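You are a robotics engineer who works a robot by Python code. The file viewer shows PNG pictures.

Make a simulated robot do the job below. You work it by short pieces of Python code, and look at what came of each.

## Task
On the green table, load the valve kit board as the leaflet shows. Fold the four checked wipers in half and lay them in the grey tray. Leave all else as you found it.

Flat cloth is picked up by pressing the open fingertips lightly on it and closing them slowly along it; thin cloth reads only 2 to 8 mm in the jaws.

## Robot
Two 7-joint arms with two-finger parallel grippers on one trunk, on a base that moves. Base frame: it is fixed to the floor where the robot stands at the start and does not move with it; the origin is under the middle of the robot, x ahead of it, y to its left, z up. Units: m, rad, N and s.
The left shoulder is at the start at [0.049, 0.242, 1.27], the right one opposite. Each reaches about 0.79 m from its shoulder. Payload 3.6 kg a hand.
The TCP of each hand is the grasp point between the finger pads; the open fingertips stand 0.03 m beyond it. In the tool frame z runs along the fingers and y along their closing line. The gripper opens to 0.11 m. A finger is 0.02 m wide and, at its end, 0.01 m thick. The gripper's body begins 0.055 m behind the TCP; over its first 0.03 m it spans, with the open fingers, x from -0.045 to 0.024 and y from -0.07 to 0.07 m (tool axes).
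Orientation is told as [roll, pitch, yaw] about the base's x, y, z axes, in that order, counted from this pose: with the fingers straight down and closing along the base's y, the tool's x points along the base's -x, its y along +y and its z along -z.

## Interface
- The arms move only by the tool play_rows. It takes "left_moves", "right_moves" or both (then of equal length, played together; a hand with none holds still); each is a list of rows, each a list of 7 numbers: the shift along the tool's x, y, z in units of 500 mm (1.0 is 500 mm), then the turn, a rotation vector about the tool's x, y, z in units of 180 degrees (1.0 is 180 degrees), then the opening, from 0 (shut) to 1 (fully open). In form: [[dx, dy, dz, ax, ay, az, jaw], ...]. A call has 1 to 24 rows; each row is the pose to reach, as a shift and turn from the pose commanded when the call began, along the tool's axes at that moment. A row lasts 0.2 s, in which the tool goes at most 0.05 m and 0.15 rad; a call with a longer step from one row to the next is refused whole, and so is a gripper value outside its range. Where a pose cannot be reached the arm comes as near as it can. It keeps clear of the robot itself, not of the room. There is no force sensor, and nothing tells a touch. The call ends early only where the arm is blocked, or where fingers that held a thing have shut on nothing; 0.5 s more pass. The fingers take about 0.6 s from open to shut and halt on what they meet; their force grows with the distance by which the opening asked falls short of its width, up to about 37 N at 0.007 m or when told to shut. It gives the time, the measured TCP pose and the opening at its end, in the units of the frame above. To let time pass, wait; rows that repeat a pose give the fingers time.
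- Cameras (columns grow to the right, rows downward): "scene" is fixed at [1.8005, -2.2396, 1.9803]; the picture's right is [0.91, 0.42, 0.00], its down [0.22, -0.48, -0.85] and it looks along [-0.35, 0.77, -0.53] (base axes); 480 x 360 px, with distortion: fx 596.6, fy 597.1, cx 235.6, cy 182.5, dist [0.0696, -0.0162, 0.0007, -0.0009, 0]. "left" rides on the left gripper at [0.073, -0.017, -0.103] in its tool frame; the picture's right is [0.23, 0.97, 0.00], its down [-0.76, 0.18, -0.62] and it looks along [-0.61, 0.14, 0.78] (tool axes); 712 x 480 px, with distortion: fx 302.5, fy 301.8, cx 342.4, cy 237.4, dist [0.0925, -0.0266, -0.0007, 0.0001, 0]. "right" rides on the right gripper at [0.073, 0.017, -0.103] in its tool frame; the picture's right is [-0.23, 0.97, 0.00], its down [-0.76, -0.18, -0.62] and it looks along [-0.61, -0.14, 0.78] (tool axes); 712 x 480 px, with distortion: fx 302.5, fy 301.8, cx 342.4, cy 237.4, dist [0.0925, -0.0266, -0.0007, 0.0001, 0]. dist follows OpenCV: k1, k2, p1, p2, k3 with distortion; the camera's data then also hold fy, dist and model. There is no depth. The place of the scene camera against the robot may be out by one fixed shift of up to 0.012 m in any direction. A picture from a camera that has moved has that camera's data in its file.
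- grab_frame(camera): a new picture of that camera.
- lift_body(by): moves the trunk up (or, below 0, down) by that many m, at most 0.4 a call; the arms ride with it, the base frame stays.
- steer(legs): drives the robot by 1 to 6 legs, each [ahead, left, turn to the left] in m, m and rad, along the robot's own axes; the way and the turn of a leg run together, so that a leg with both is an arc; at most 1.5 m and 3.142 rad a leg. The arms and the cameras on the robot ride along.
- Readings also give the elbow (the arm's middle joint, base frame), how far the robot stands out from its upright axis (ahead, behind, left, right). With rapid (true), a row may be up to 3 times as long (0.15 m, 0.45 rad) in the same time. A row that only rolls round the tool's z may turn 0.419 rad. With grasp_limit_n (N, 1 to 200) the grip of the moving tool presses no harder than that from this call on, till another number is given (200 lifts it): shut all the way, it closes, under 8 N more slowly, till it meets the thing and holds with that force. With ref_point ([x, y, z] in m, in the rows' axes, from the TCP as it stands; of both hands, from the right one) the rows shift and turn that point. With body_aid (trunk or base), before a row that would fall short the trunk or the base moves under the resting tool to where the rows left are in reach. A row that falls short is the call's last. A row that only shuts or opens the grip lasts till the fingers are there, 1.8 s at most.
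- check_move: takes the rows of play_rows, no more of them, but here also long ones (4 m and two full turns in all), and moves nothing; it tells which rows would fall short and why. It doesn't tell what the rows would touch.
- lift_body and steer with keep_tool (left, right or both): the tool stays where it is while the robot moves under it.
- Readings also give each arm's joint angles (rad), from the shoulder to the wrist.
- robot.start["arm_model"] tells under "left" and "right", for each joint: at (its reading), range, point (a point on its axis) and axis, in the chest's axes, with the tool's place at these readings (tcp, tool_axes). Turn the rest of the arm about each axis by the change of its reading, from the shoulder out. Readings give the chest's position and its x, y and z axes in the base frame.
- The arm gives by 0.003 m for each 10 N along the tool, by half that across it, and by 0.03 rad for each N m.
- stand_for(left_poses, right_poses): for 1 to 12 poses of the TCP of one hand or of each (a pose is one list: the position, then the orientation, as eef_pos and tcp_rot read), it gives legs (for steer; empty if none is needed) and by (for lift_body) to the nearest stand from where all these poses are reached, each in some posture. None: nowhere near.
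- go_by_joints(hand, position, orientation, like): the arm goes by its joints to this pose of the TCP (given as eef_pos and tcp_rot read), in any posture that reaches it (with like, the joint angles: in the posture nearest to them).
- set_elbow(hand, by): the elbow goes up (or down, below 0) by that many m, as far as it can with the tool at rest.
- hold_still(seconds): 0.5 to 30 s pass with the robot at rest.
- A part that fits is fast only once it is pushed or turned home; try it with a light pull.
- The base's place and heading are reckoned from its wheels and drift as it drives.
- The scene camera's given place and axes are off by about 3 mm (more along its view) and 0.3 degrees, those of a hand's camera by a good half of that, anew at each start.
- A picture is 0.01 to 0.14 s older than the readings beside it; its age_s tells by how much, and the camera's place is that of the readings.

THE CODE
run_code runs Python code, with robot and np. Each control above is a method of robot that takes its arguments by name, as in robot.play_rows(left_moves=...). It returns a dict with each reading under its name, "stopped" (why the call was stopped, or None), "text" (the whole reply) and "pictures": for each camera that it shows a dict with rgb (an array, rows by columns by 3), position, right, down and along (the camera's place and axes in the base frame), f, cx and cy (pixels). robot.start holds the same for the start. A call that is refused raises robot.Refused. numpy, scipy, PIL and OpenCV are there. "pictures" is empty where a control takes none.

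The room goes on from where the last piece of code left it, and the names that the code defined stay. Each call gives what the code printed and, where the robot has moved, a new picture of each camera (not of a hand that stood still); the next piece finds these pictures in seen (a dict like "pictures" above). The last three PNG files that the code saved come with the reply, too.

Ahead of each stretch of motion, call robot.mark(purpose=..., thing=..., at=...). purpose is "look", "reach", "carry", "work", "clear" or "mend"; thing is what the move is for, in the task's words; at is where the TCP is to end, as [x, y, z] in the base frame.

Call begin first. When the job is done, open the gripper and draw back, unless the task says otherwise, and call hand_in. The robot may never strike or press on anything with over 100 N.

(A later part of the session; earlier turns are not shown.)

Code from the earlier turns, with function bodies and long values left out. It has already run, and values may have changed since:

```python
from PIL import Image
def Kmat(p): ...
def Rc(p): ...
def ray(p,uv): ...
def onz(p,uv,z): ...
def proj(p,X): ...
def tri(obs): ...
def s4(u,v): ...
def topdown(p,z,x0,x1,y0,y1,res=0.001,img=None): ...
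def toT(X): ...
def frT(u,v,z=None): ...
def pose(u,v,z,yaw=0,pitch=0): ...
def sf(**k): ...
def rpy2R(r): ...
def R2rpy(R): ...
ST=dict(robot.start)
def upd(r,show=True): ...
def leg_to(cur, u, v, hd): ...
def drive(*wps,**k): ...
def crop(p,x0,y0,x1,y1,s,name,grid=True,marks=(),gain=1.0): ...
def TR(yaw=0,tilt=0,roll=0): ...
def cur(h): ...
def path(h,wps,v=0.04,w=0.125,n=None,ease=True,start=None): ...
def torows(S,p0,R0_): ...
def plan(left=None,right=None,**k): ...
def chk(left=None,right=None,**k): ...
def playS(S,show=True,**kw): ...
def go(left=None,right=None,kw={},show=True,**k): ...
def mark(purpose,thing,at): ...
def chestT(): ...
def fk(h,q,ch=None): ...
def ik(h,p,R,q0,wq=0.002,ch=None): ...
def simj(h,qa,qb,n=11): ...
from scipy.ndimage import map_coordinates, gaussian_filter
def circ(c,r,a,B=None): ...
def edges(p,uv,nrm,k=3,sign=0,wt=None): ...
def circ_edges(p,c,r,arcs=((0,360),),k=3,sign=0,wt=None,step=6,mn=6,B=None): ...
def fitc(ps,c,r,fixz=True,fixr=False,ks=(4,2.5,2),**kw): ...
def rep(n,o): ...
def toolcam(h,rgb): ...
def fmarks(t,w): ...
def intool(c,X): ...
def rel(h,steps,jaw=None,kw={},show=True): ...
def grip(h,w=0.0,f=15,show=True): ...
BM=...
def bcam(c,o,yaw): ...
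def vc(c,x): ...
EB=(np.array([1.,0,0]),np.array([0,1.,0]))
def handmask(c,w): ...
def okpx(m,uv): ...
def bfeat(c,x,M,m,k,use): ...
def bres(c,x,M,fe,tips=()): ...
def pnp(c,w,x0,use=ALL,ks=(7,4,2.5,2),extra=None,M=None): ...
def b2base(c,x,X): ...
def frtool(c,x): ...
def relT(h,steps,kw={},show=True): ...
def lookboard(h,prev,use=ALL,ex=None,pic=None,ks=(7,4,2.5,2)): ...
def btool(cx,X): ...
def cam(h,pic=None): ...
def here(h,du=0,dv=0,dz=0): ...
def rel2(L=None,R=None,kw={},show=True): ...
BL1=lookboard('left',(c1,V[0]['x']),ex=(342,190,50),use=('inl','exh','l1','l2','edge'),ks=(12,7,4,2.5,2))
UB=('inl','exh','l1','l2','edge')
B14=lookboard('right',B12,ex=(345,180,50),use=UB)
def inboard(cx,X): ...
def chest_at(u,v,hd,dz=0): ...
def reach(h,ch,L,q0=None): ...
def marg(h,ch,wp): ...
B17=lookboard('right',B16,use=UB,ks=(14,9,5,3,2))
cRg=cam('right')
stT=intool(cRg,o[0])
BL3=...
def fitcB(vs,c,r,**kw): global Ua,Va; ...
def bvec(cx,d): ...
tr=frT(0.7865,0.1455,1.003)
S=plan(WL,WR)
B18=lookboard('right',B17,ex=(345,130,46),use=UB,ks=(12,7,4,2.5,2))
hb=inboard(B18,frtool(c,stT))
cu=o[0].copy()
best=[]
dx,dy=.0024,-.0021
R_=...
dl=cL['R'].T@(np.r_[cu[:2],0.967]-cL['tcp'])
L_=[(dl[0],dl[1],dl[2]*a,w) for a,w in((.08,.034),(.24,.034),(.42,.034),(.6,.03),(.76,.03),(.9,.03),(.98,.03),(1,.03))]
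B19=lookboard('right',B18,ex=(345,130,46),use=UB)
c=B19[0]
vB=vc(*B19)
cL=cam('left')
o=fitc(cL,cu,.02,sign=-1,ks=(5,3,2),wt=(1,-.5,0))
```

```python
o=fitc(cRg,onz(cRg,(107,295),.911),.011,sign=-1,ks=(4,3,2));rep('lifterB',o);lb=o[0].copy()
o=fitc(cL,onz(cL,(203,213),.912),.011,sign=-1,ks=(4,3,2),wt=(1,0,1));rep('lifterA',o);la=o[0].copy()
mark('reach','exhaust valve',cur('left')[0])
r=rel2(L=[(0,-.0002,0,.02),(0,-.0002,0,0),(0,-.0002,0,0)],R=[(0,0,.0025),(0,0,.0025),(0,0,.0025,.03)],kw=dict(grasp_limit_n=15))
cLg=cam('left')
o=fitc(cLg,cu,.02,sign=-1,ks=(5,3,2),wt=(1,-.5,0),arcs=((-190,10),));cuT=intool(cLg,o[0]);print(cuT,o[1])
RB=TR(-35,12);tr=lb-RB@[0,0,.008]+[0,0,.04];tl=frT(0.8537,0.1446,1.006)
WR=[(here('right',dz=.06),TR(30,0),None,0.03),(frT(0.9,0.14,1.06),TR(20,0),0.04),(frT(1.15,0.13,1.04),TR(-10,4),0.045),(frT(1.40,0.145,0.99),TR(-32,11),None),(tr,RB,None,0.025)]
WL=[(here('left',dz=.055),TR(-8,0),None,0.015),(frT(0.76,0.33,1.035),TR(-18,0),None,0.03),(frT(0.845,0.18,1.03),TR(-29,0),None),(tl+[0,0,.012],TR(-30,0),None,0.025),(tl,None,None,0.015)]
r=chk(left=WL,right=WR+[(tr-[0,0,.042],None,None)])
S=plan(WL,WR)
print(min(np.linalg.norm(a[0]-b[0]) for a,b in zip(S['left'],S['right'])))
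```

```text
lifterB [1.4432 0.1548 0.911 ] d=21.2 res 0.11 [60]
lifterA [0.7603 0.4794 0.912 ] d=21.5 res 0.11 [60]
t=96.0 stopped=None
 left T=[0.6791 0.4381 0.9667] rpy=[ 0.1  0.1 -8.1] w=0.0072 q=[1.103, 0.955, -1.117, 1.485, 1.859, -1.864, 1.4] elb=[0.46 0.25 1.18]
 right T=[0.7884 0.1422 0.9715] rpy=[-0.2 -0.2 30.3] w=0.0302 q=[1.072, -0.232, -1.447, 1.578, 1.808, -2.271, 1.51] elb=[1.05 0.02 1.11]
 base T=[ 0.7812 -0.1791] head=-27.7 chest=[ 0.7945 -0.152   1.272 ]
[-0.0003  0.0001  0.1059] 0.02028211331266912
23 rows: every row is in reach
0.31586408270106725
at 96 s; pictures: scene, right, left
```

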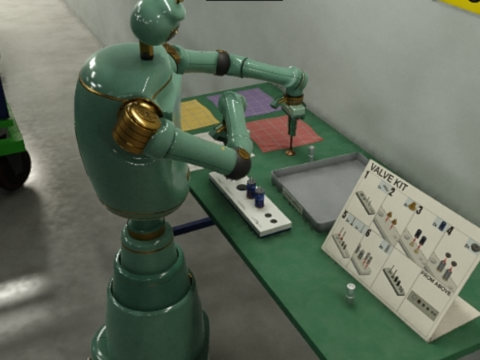

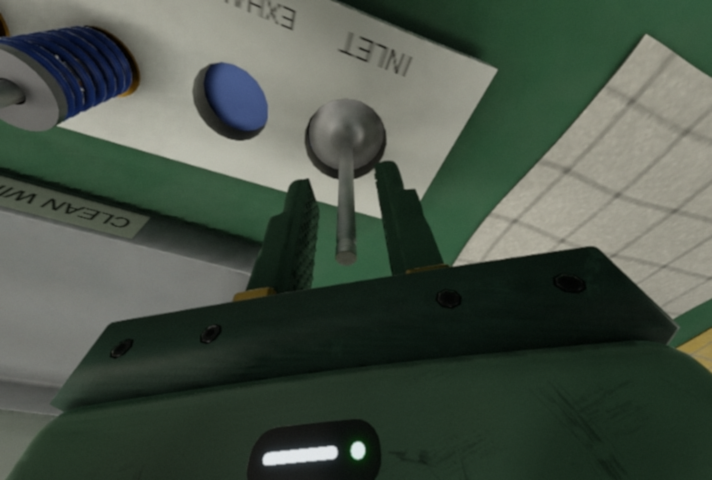

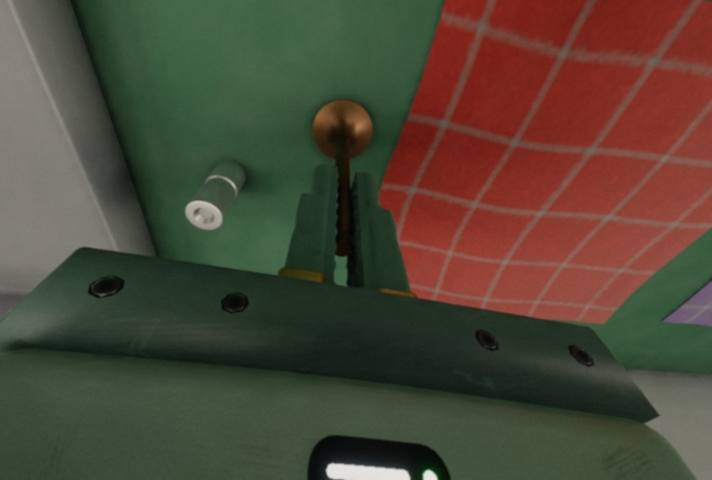

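```python
WR[0]=(here('right',dz=.072),TR(30,0),None,0.028)
S=plan(WL,WR)
print([toT(a[0]).round(3).tolist() for a in S['right'][:6]])
mark('carry','exhaust valve',tl-[0,0,.03])
r=playS(S)
BL5=lookboard('left',BL3,ex=(342,130,40),use=('l1','l2','edge','exh'),ks=(8,5,3,2));c=BL5[0];vB=vc(*BL5)
hb=inboard(BL5,frtool(c,cuT));print('valve head in board',hb-[BM['exh'],0,0])
for dz in(-.002,0,.002):
    o=fitcB(vB,onz(vB,proj(c,frtool(c,cuT)),hb[2]+dz),.0202,sign=-1,wt=(1,0,-1),ks=(3,2),arcs=((-220,-20),));print(o[0]-[BM['exh'],0,0],o[1]*2000,o[2])
crop(c,250,60,450,220,7,'a.png',gain=1.2,marks=[o[3][0],proj(vB,circ((BM['exh'],0,0),BM['rexh'],np.arange(0,360,10),EB))])
cR=cam('right')
for z in(.908,.911,.914):
    o=fitc(cR,onz(cR,proj(cR,lb),z),.011,sign=-1,ks=(12,8,5,3,2));rep('lifterB',o)
crop(cR,270,90,420,230,7,'b.png',gain=1.5,marks=[o[3][0]])
```

```text
[[0.788, 0.142, 0.991], [0.788, 0.142, 1.023], [0.788, 0.142, 1.042], [0.805, 0.142, 1.051], [0.85, 0.141, 1.057], [0.898, 0.14, 1.06]]
t=100.9 stopped=None
 left T=[0.8549 0.1444 1.0046] rpy=[  0.2  -0.1 -29.6] w=0.0072 q=[1.274, 0.525, -1.461, 2.215, 1.974, -2.103, 2.34] elb=[0.6  0.27 1.17]
 right T=[1.4425 0.1517 0.9579] rpy=[  0.  -12.  -35.2] w=0.0454 q=[1.054, 0.679, -0.737, 0.965, 1.438, -1.709, 0.723] elb=[ 1.28 -0.13  1.14]
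 base T=[ 0.7812 -0.1791] head=-27.7 chest=[ 0.7948 -0.1521  1.2714]
board at [0.9189 0.1444 0.8835] yaw -0.03 up [ 0.008  -0.0014] res 0.05 [('l1', 26), ('l2', 36), ('yf', 24), ('yb', 22), ('xl', 10), ('xr', 9)]
valve head in board [-0.0003  0.0007  0.0148]
[-0.0004  0.0004  0.0128] 39.75388517018734 0.09993912363818416
[-0.0006 -0.0003  0.0148] 39.37268342507265 0.09938799389299294
[-0.0008 -0.001   0.0168] 38.99159955646269 0.09991627774865555
lifterB [1.4464 0.1583 0.908 ] d=21.7 res 0.06 [60]
lifterB [1.4449 0.1567 0.911 ] d=21.2 res 0.06 [60]
lifterB [1.4433 0.1551 0.914 ] d=20.7 res 0.06 [60]
at 101 s; pictures: scene, right, left, a.png, b.png
```

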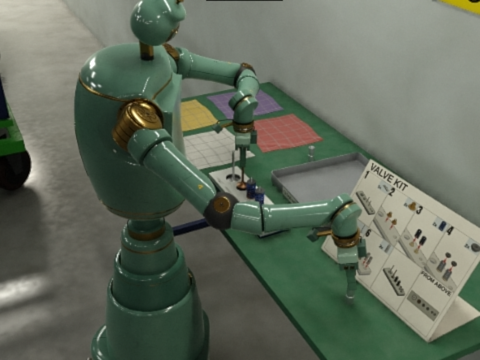

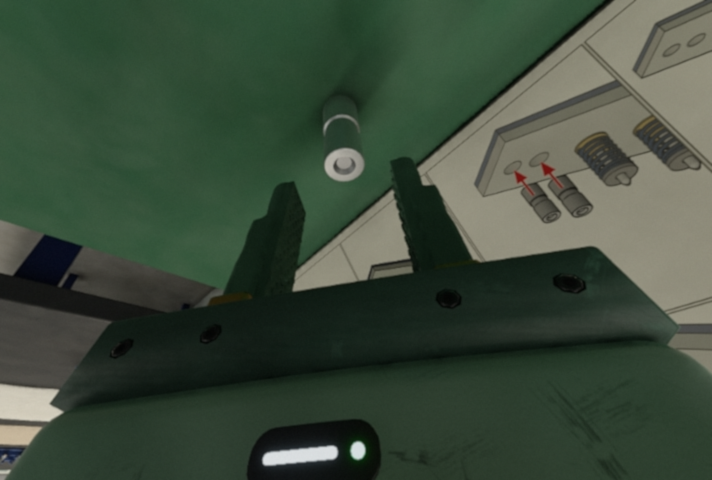

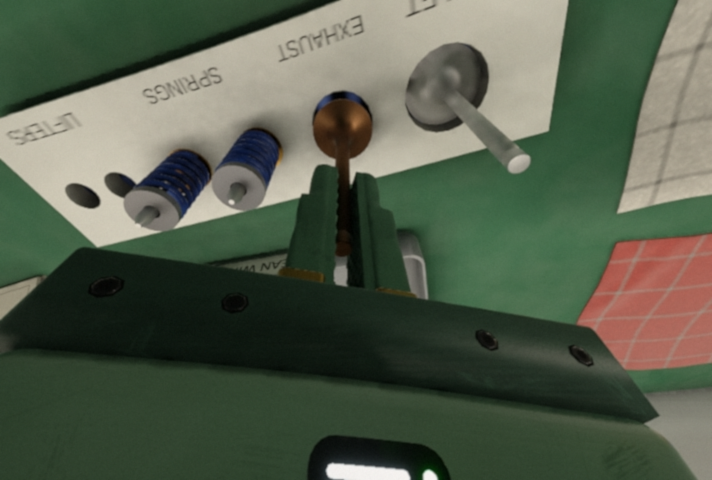

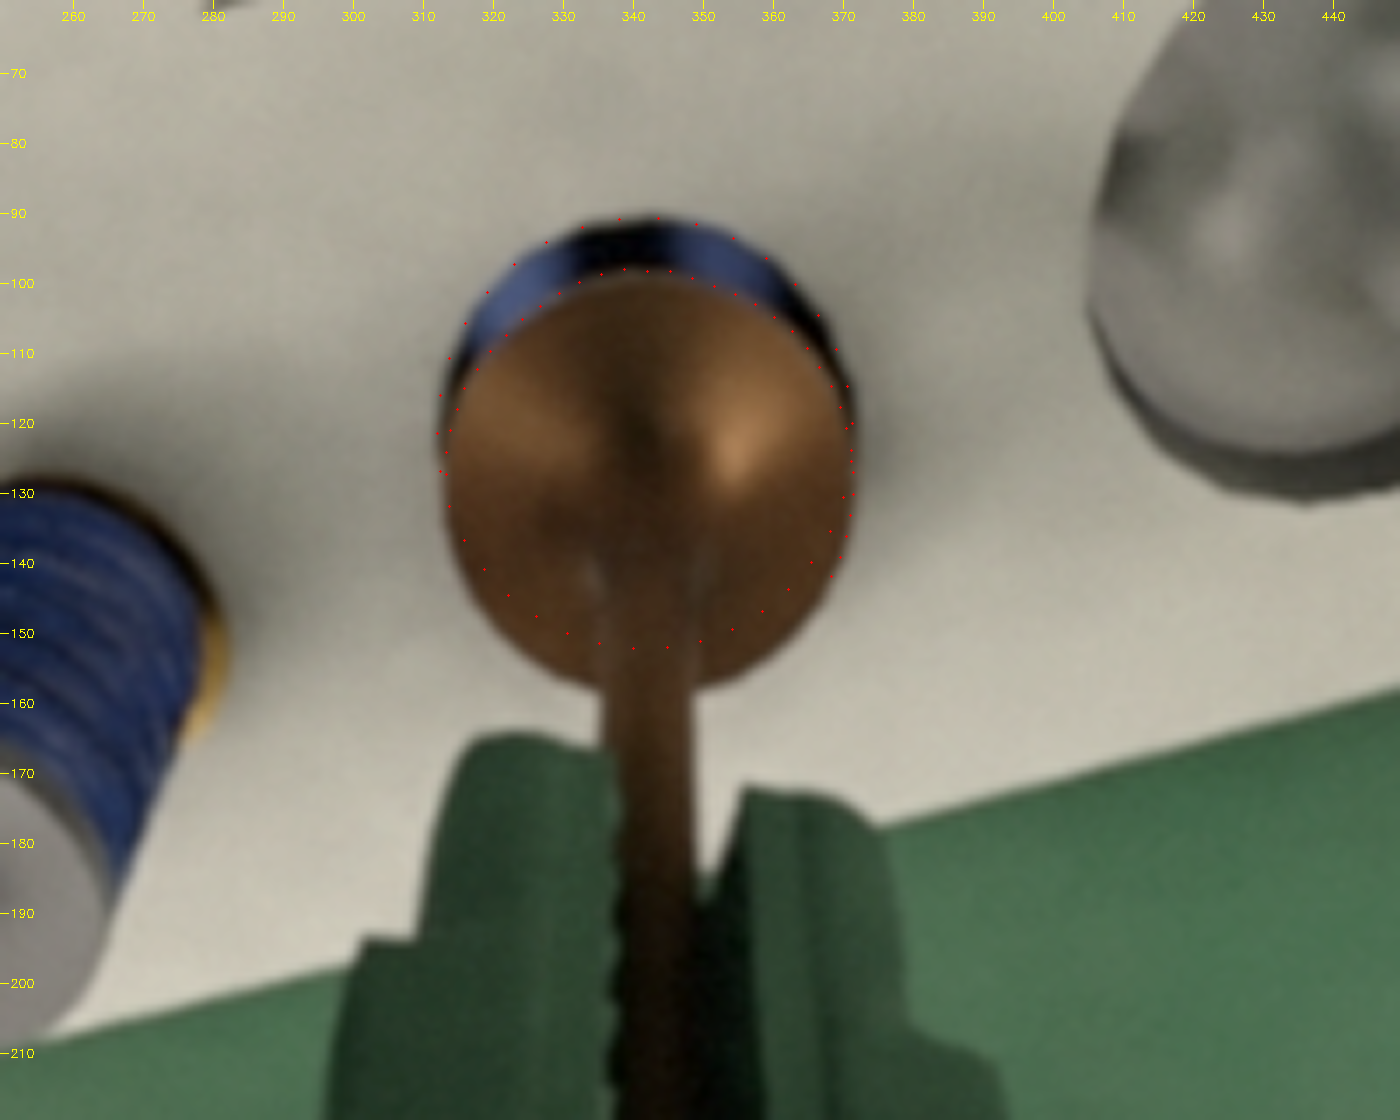

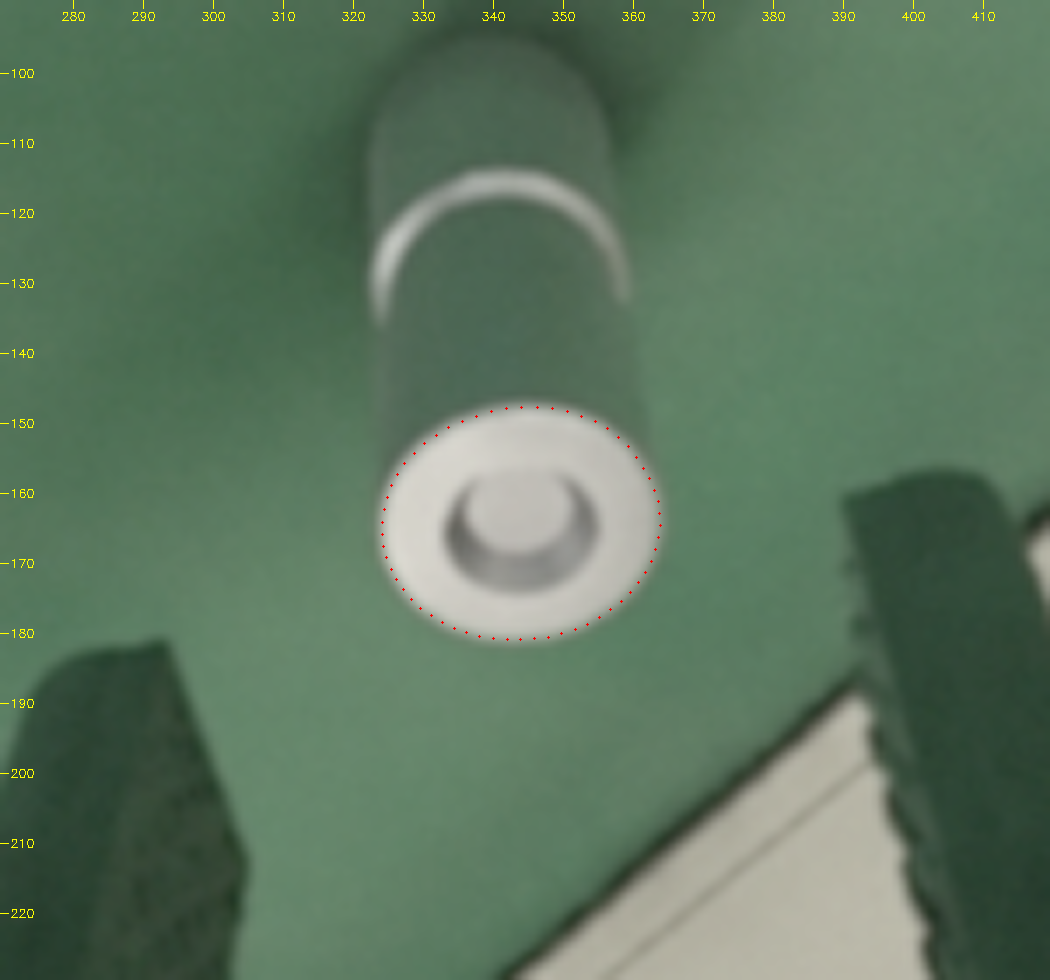

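```python
dx,dy=.0004,-.0003
L_=[tuple(bvec(BL5,(dx,dy,-z))) for z in(.002,.006,.010,.014,.019,.024,.028,.030)]
lb=frT(1.445,0.1568,.911)
dr=cR['R'].T@(lb-RB@[0,0,.008]-cR['tcp'])
R_=[tuple(dr*a)+(w,) for a,w in((.08,.045),(.24,.045),(.42,.045),(.6,.04),(.76,.04),(.9,.04),(.98,.04),(1,.04))]
r=rel2(L=L_,R=R_)
BL6=lookboard('left',BL5,ex=(342,130,40),use=('l1','l2','edge'),ks=(6,4,3,2));c=BL6[0]
print('valve head in board',inboard(BL6,frtool(c,cuT))-[BM['exh'],0,0])
cRa=cR;cR=cam('right')
o=fitc(cR,lb,.0106,sign=-1,ks=(6,4,3,2));rep('lifterB',o);print(intool(cR,o[0]))
o=fitc([cR,cRa],lb,.0106,sign=-1,ks=(4,3,2),fixz=False);rep('lifterB',o);print(intool(cR,o[0]))
Image.fromarray(np.hstack([crop(c,260,70,430,260,5,None,gain=1.4,marks=[proj(c,circ(frtool(c,cuT),.0202,np.arange(0,360,10)))]),crop(cR,260,70,430,260,5,None,gain=1.5)])).save('a.png')
```

```text
t=102.9 stopped=None
 left T=[0.8547 0.144  0.9779] rpy=[  0.2  -0.1 -29.6] w=0.0072 q=[1.201, 0.525, -1.477, 2.185, 1.874, -2.075, 2.29] elb=[0.59 0.27 1.15]
 right T=[1.4439 0.1555 0.9191] rpy=[ -0.1 -12.  -35.1] w=0.0414 q=[1.038, 0.62, -0.747, 0.833, 1.363, -1.578, 0.616] elb=[ 1.27 -0.12  1.13]
 base T=[ 0.7812 -0.1791] head=-27.7 chest=[ 0.7946 -0.1527  1.2715]
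board at [0.919  0.1443 0.884 ] yaw -0.04 up [0.0091 0.0016] res 0.07 [('l1', 31), ('l2', 36), ('yf', 21), ('yb', 14), ('xl', 10), ('xr', 3)]
valve head in board [-0.      0.0005 -0.0125]
lifterB [1.4453 0.1566 0.911 ] d=21.3 res 0.11 [60]
[ 0.0001 -0.0009  0.0085]
lifterB [1.4444 0.156  0.9121] d=21.1 res 0.24 [60, 60]
[ 0.0009 -0.0005  0.0072]
at 103 s; pictures: scene, right, left, a.png
```

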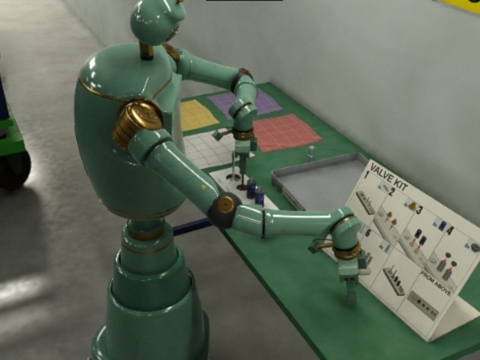

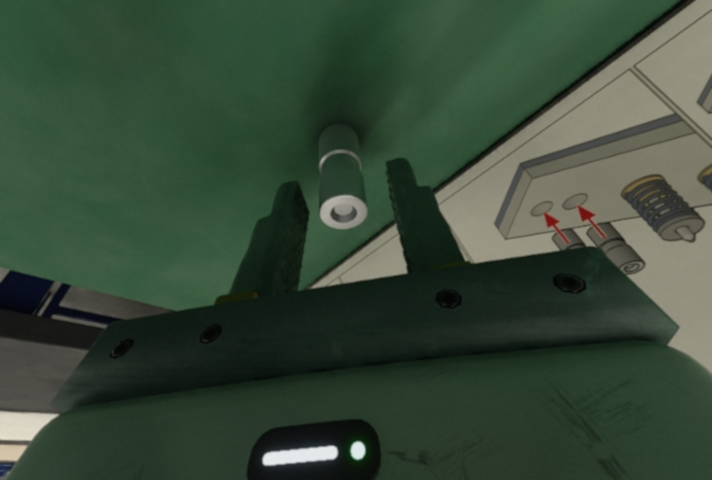

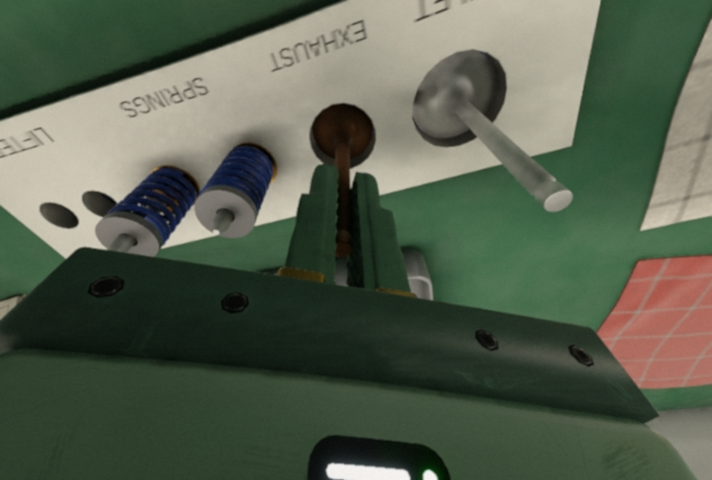

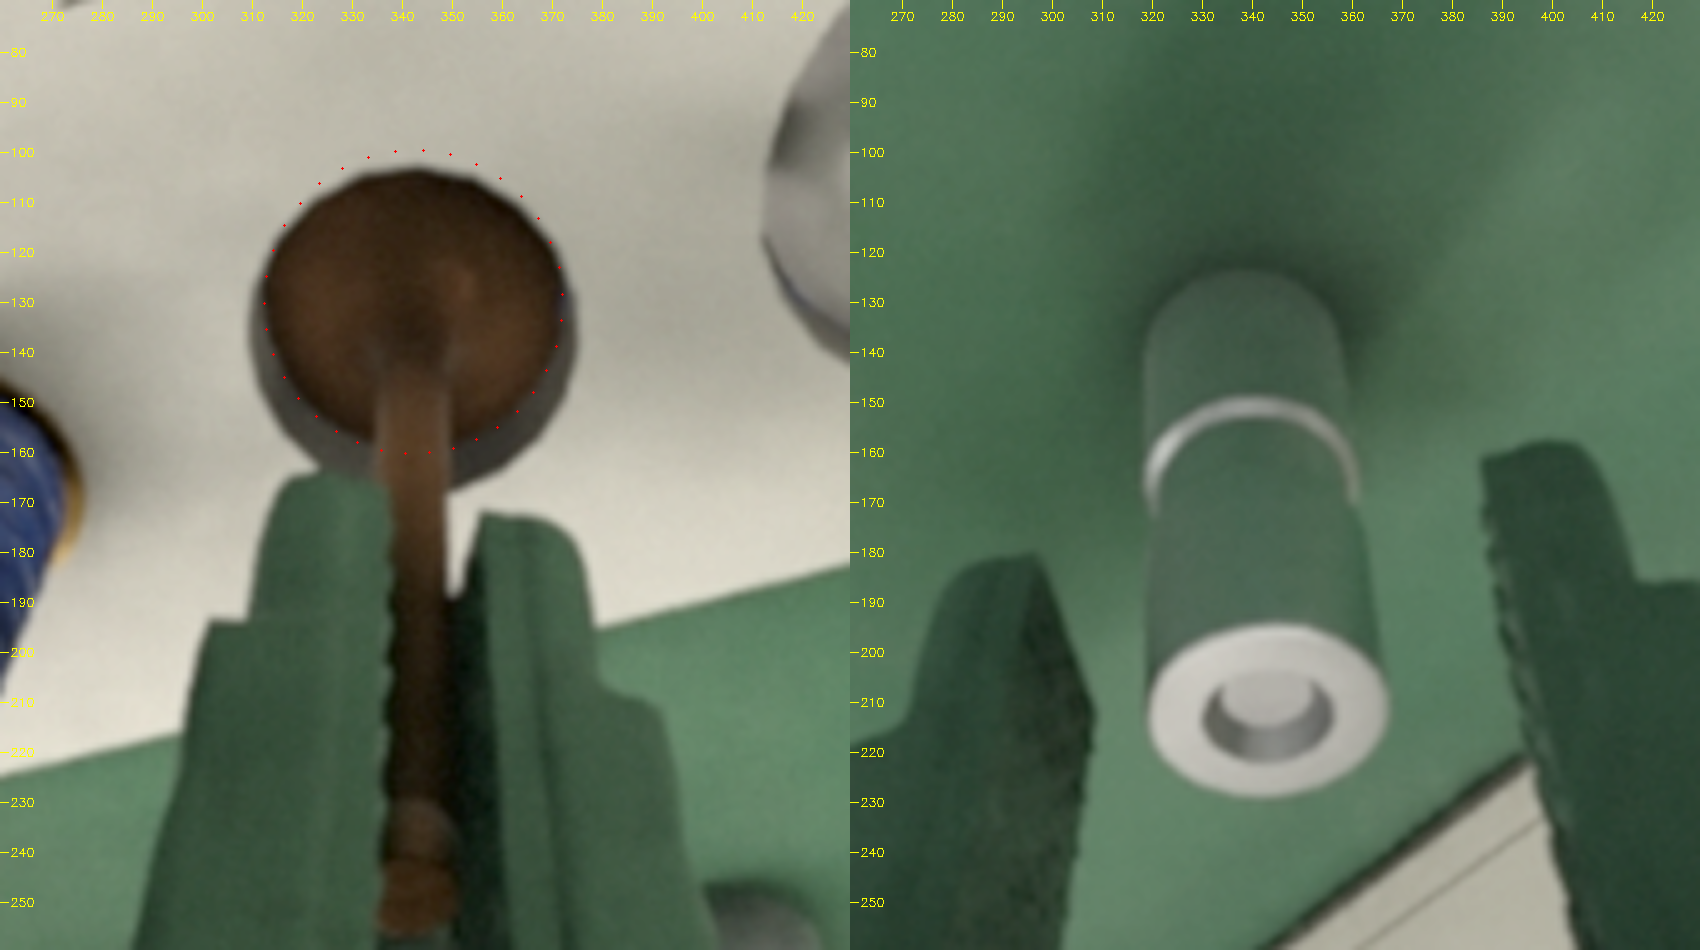

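```python
mark('reach','lifter',cur('right')[0])
r=rel2(L=[(0,0,.001),(0,0,.001,.03)],R=[(0,-.0008,0,.032),(0,-.0008,0,0)],kw=dict(grasp_limit_n=15))
cRg=cam('right')
o=fitc(cRg,lb,.0106,sign=-1,ks=(5,3,2));lbT=intool(cRg,o[0]);lbN=cRg['R'].T@[0,0,1];print(lbT,o[1],o[2])
if ST['right_gripper_width']>.015:
    RB2=TR(-10,12);tr=frT(1.0745,0.1394,0.9455)-RB2@lbT
    tl=frT(0.7603,0.4794,0.92)
    WR=[(here('right',-.003,-.003,.045),RB,None,0.02),(frT(1.33,0.135,0.985),TR(-28,12),None),(frT(1.12,0.136,0.98),TR(-12,12),None),(tr+[0,0,.01],RB2,None,0.025),(tr,None,None,0.015)]
    WL=[(here('left',dz=.072),TR(-30,0),None,0.028),(frT(0.82,0.28,1.04),TR(-22,0),0.04),(frT(0.765,0.465,0.99),TR(-10,0),0.044),(tl+[0,0,.035],None,None),(tl,None,0.042,0.02)]
    r=chk(left=WL,right=WR)
    mark('carry','lifter',tr-[0,0,.025])
    r=go(left=WL,right=WR)
    B20=lookboard('right',B17,ex=(342,165,34),use=('l1','edge'),ks=(12,7,4,3,2));c=B20[0];vB=vc(*B20)
    top=inboard(B20,frtool(c,lbT));bot=inboard(B20,frtool(c,lbT-lbN*.055));print('top',top-[BM['l2'],0,0],'bot',bot-[BM['l2'],0,0])
    A_=np.arange(0,360,10)
    crop(c,270,90,440,250,8,'a.png',gain=1.3,marks=[proj(vB,circ((BM[n],0,0),BM['rl'],A_,EB)) for n in('l1','l2')]+[proj(vB,circ(top,.0106,A_,EB)),proj(vB,circ(bot,.0106,A_[17:],EB))])
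    cL=cam('left')
    o=fitc(cL,la,.0106,sign=-1,ks=(7,4,3,2),wt=(1,0,1));rep('lifterA',o);print(intool(cL,o[0]))
```

```text
t=104.4 stopped=None
 left T=[0.8555 0.1446 0.9743] rpy=[  0.2   0.  -29.6] w=0.0302 q=[1.19, 0.525, -1.478, 2.18, 1.861, -2.072, 2.283] elb=[0.59 0.27 1.15]
 right T=[1.4452 0.1552 0.9186] rpy=[ -0.1 -11.8 -35. ] w=0.0205 q=[1.042, 0.618, -0.745, 0.822, 1.365, -1.578, 0.609] elb=[ 1.27 -0.12  1.13]
 base T=[ 0.7812 -0.1791] head=-27.7 chest=[ 0.7949 -0.1522  1.2714]
[ 0.0002 -0.0002  0.0078] 0.01068983800928039 0.2864077410200176
16 rows: every row is in reach
t=108.2 stopped=None
 left T=[0.761  0.4796 0.9206] rpy=[ -0.1  -0.2 -10.4] w=0.0432 q=[1.126, 0.593, -1.07, 1.023, 1.672, -1.803, 1.204] elb=[0.57 0.26 1.14]
 right T=[1.0738 0.1383 0.9541] rpy=[  0.2 -12.2 -10.1] w=0.0205 q=[0.871, 0.541, -1.091, 2.004, 1.515, -2.093, 1.587] elb=[ 1.24 -0.13  1.08]
 base T=[ 0.7812 -0.1791] head=-27.7 chest=[ 0.7947 -0.1521  1.2715]
board at [0.9183 0.1421 0.8836] yaw -0.75 up [0.0047 0.0039] res 0.16 [('l1', 36), ('yf', 3), ('yb', 10), ('xr', 11)]
top [-0.0004 -0.0004  0.0638] bot [-0.0003  0.0003  0.0088]
lifterA [0.7591 0.48   0.912 ] d=21.9 res 0.10 [60]
[0.0003 0.0016 0.0083]
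at 108 s; pictures: scene, right, left, a.png
```

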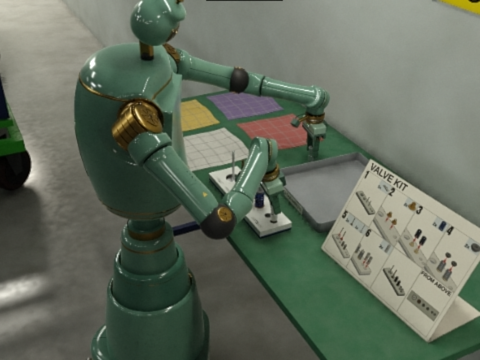

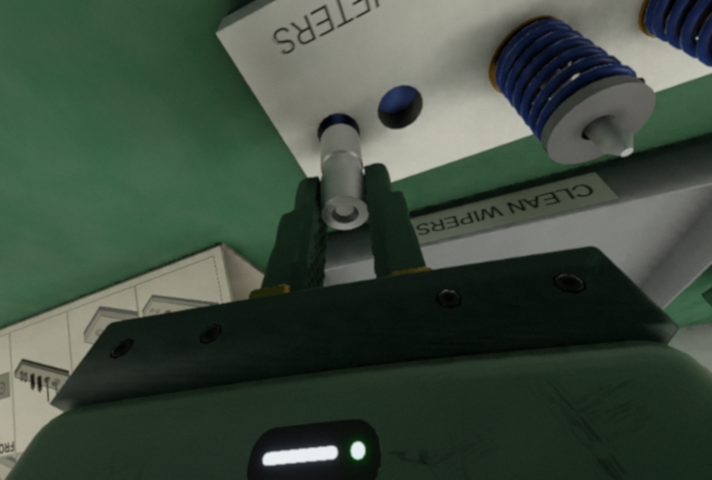

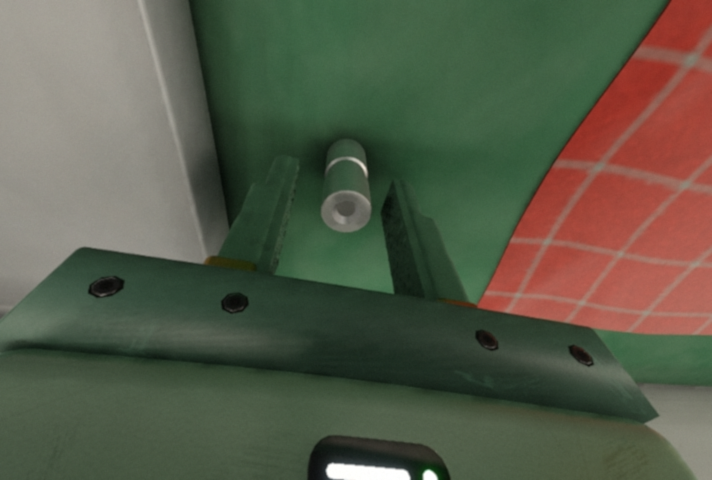

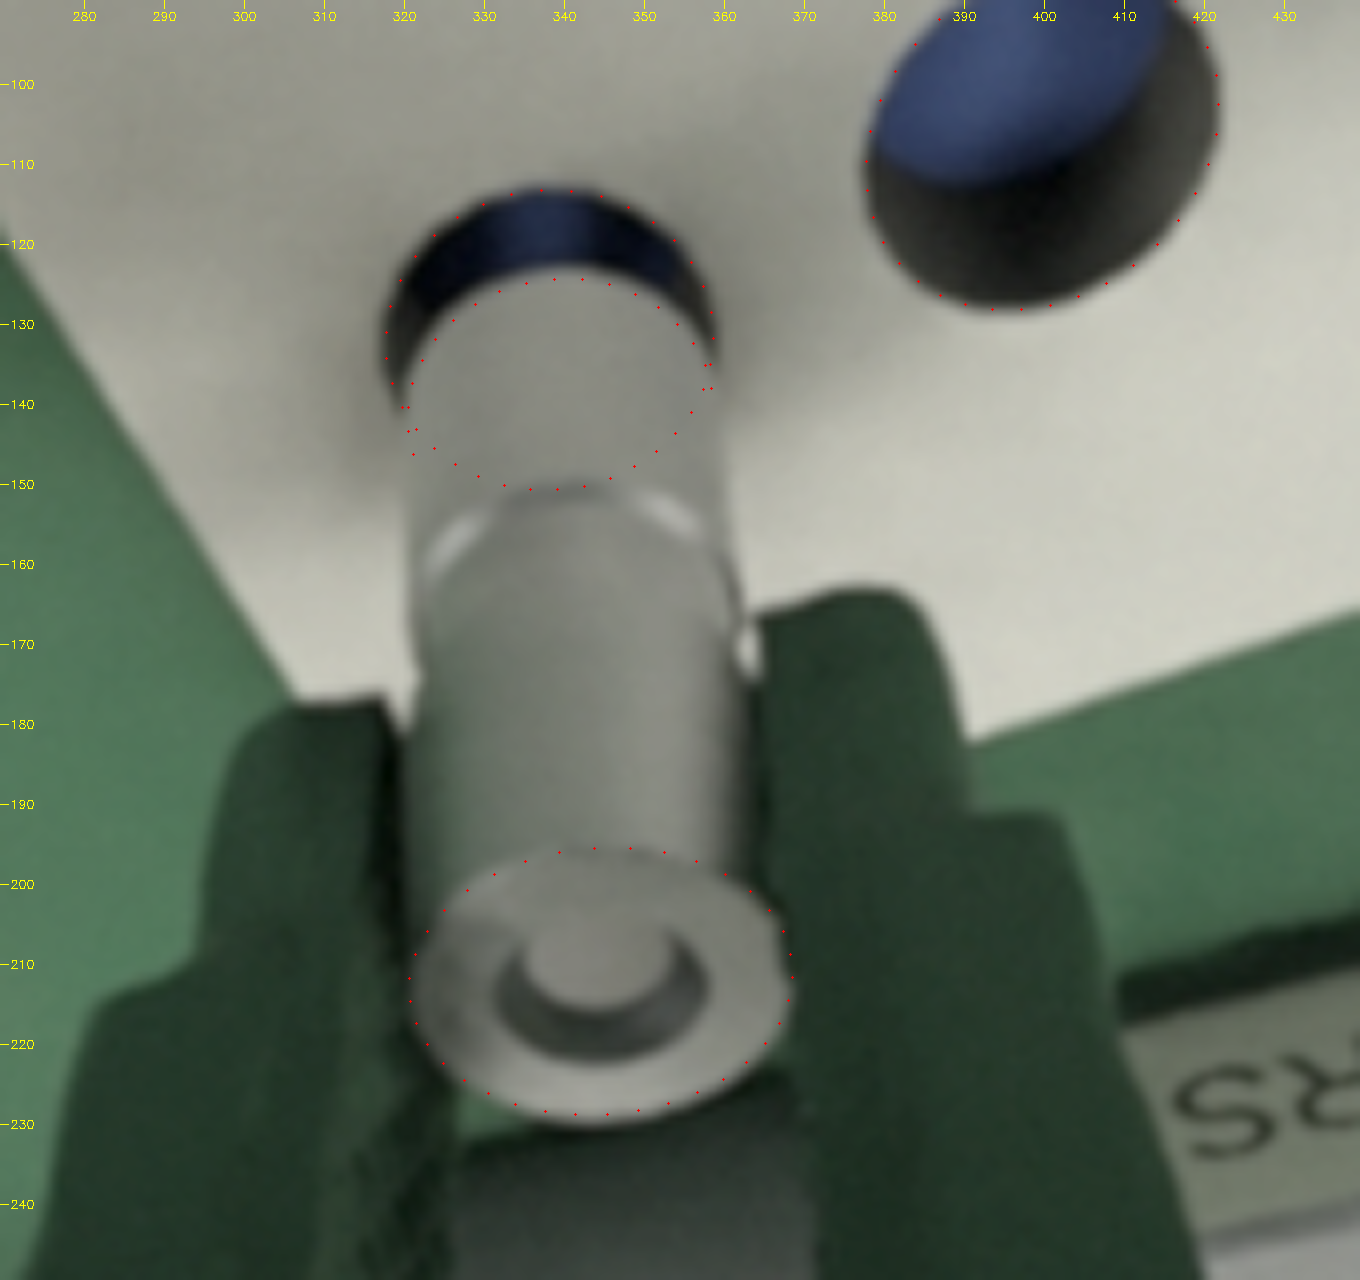

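```python
dx,dy=.0003,.0002
R_=[tuple(bvec(B20,(dx,dy,-z))) for z in(.002,.005,.008,.011,.015,.02,.024,.0265)]
L_=[(0,.0015,0,.036),(0,.0015,0,.03)]+[(0,.0015,0,0)]*6
r=rel2(L=L_,R=R_,kw=dict(grasp_limit_n=15))
B21=lookboard('right',B20,ex=(342,165,34),use=('l1','edge'),ks=(6,4,3,2));c=B21[0];vB=vc(*B21)
top=inboard(B21,frtool(c,lbT));print('top',top-[BM['l2'],0,0])
cLg=cam('left')
o=fitc(cLg,la,.0106,sign=-1,ks=(5,3,2),wt=(1,0,1));laT=intool(cLg,o[0]);laN=cLg['R'].T@[0,0,1];print(laT,o[1],o[2])
Image.fromarray(np.hstack([crop(cLg,280,110,410,260,6,None,gain=1.4,marks=[o[3][0]]),crop(c,280,110,410,260,6,None,gain=1.4,marks=[proj(vB,circ(top,.0106,A_,EB))])])).save('a.png')
```

```text
t=110.3 stopped=None
 left T=[0.76   0.4798 0.9206] rpy=[  0.   -0.2 -10.4] w=0.0209 q=[1.127, 0.592, -1.07, 1.016, 1.672, -1.803, 1.199] elb=[0.57 0.26 1.14]
 right T=[1.0737 0.1382 0.9299] rpy=[  0.1 -12.1 -10.1] w=0.0205 q=[0.82, 0.532, -1.096, 1.96, 1.426, -2.025, 1.518] elb=[ 1.23 -0.14  1.07]
 base T=[ 0.7812 -0.1791] head=-27.7 chest=[ 0.7944 -0.1525  1.2717]
board at [0.9183 0.142  0.8834] yaw -0.68 up [0.0023 0.0026] res 0.16 [('l1', 36), ('yf', 4), ('yb', 8), ('xr', 8)]
top [-0.0001 -0.0002  0.0393]
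[0.0009 0.0001 0.0086] 0.011006897325146526 0.19503797268828887
at 110 s; pictures: scene, right, left, a.png
```

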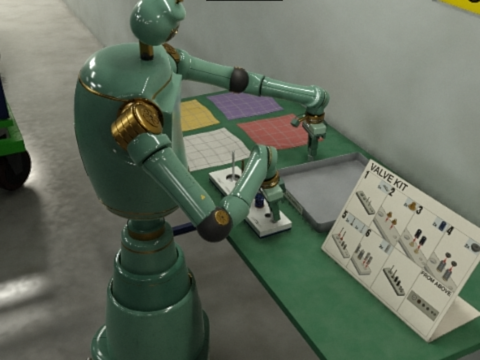

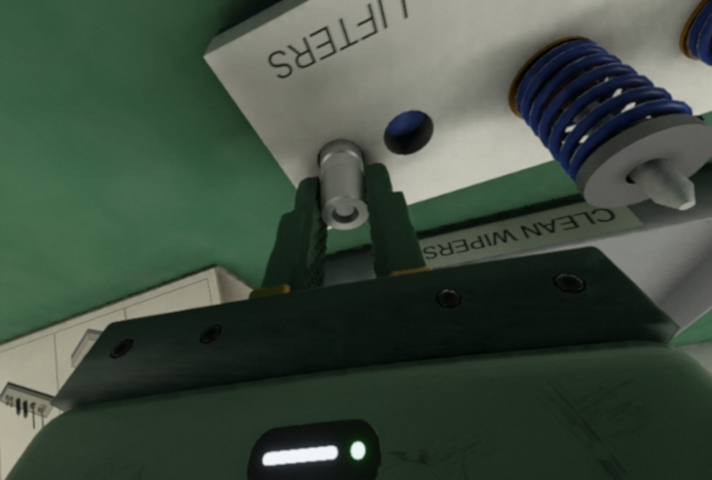

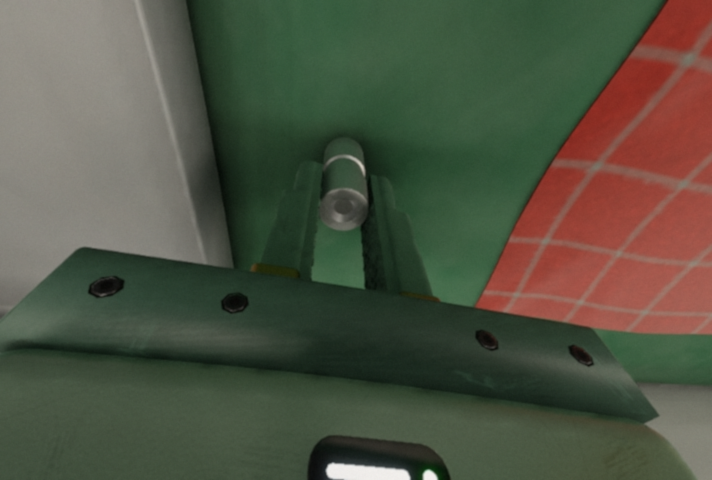

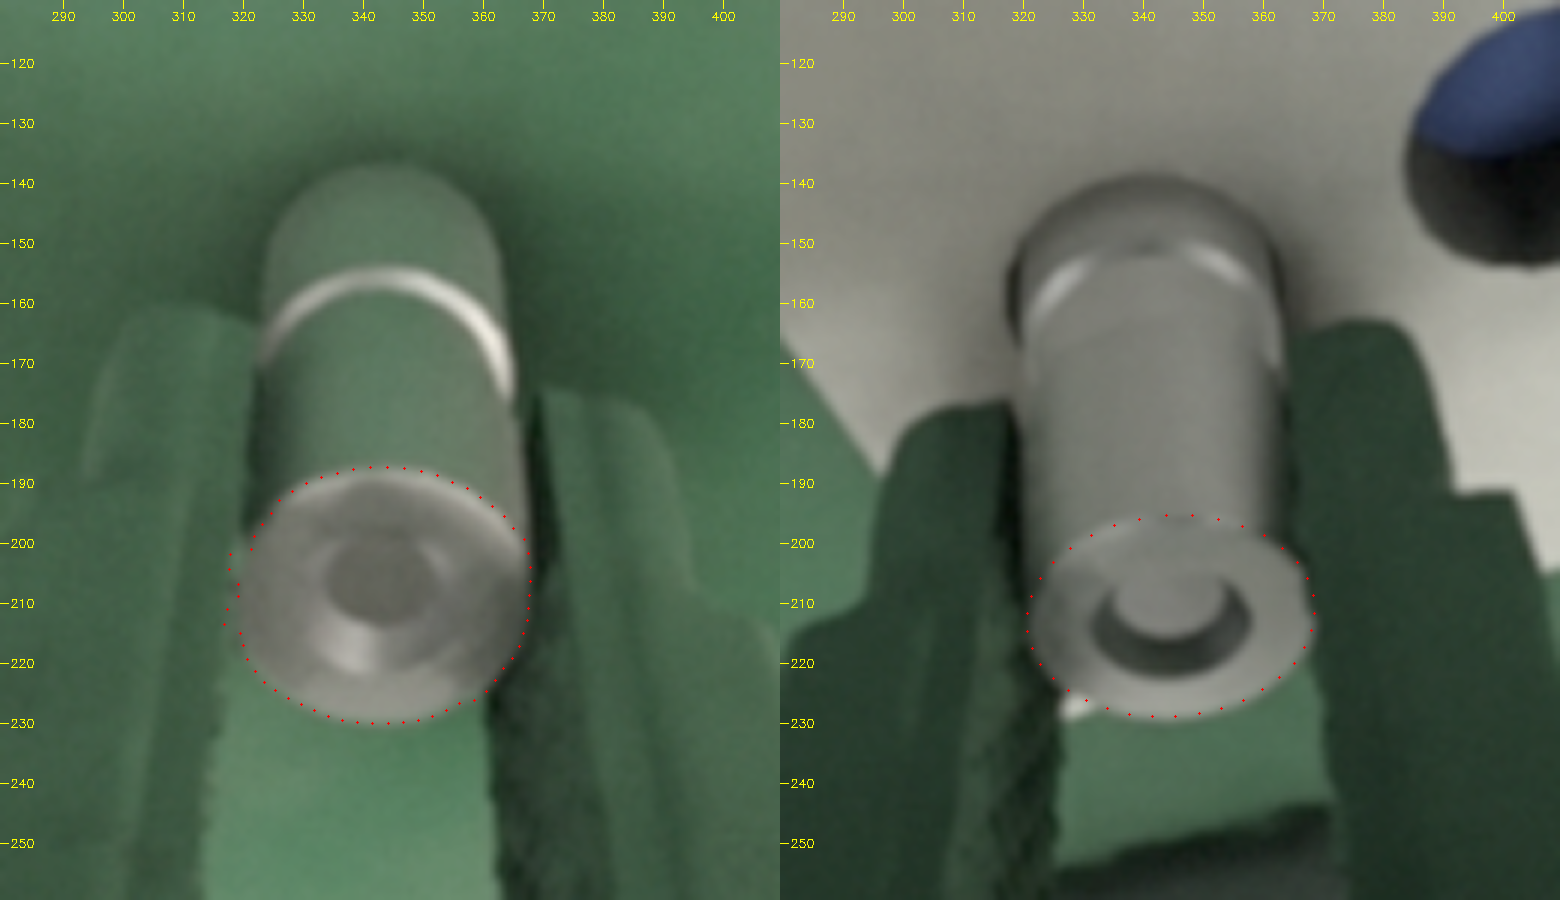

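```python
mark('clear','lifter',here('right',dz=.07))
r=relT('right',[tuple(bvec(B21,(0,0,-.001))),tuple(bvec(B21,(0,0,-.001)))+(.036,)],show=False)
RA2=TR(-60,0);tl=frT(1.0378,0.1438,0.9565)
WR=[(here('right',dz=.05),None,None,0.02),(frT(1.16,0.12,1.04),TR(-15,6),0.05),(frT(1.28,0.09,1.08),TR(-25,0),0.06)]
WL=[(here('left',dz=.06),TR(-10,0),None,0.025),(frT(0.88,0.36,1.01),TR(-30,0),None),(frT(1.025,0.175,0.995),TR(-57,0),None),(tl+[0,0,.014],RA2,None,0.025),(tl,None,None,0.015)]
r=chk(left=WL,right=WR)
S=plan(WL,WR);print(min(np.linalg.norm(a[0]-b[0]) for a,b in zip(S['left'],S['right'])))
mark('carry','lifter',tl-[0,0,.026])
r=playS(S)
BL7=lookboard('left',BL5,ex=(342,165,34),use=('edge',),ks=(12,7,4,3,2));c=BL7[0];vB=vc(*BL7)
top=inboard(BL7,frtool(c,laT));bot=inboard(BL7,frtool(c,laT-laN*.055));print('top',top-[BM['l1'],0,0],'bot',bot-[BM['l1'],0,0])
crop(c,250,70,440,250,8,'a.png',gain=1.3,marks=[proj(vB,circ((BM[n],0,0),BM['rl'],A_,EB)) for n in('l1','l2')]+[proj(vB,circ(top,.011,A_,EB)),proj(vB,circ(bot,.011,A_,EB))])
crop(c,0,0,712,280,2,'b.png',marks=[e for n,e,_ in c['fe']])
```

```text
17 rows: every row is in reach
0.22091125858739327
t=114.8 stopped=None
 left T=[1.0388 0.1438 0.9559] rpy=[  0.3  -0.3 -59.9] w=0.0209 q=[1.161, -0.038, -1.381, 1.424, 1.747, -2.075, 1.529] elb=[0.76 0.2  1.13]
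 right T=[1.281  0.0897 1.0799] rpy=[  0.2   0.1 -24.9] w=0.0590 q=[1.21, 0.934, -0.965, 1.759, 2.229, -2.344, 1.536] elb=[ 1.32 -0.19  1.2 ]
 base T=[ 0.7812 -0.1791] head=-27.7 chest=[ 0.7951 -0.1521  1.2716]
board at [0.916  0.144  0.8849] yaw -0.10 up [ 0.0065 -0.0047] res 0.03 [('yf', 10), ('yb', 12), ('xr', 6)]
top [ 0.0021 -0.      0.0633] bot [0.0024 0.     0.0083]
at 115 s; pictures: scene, right, left, a.png, b.png
```

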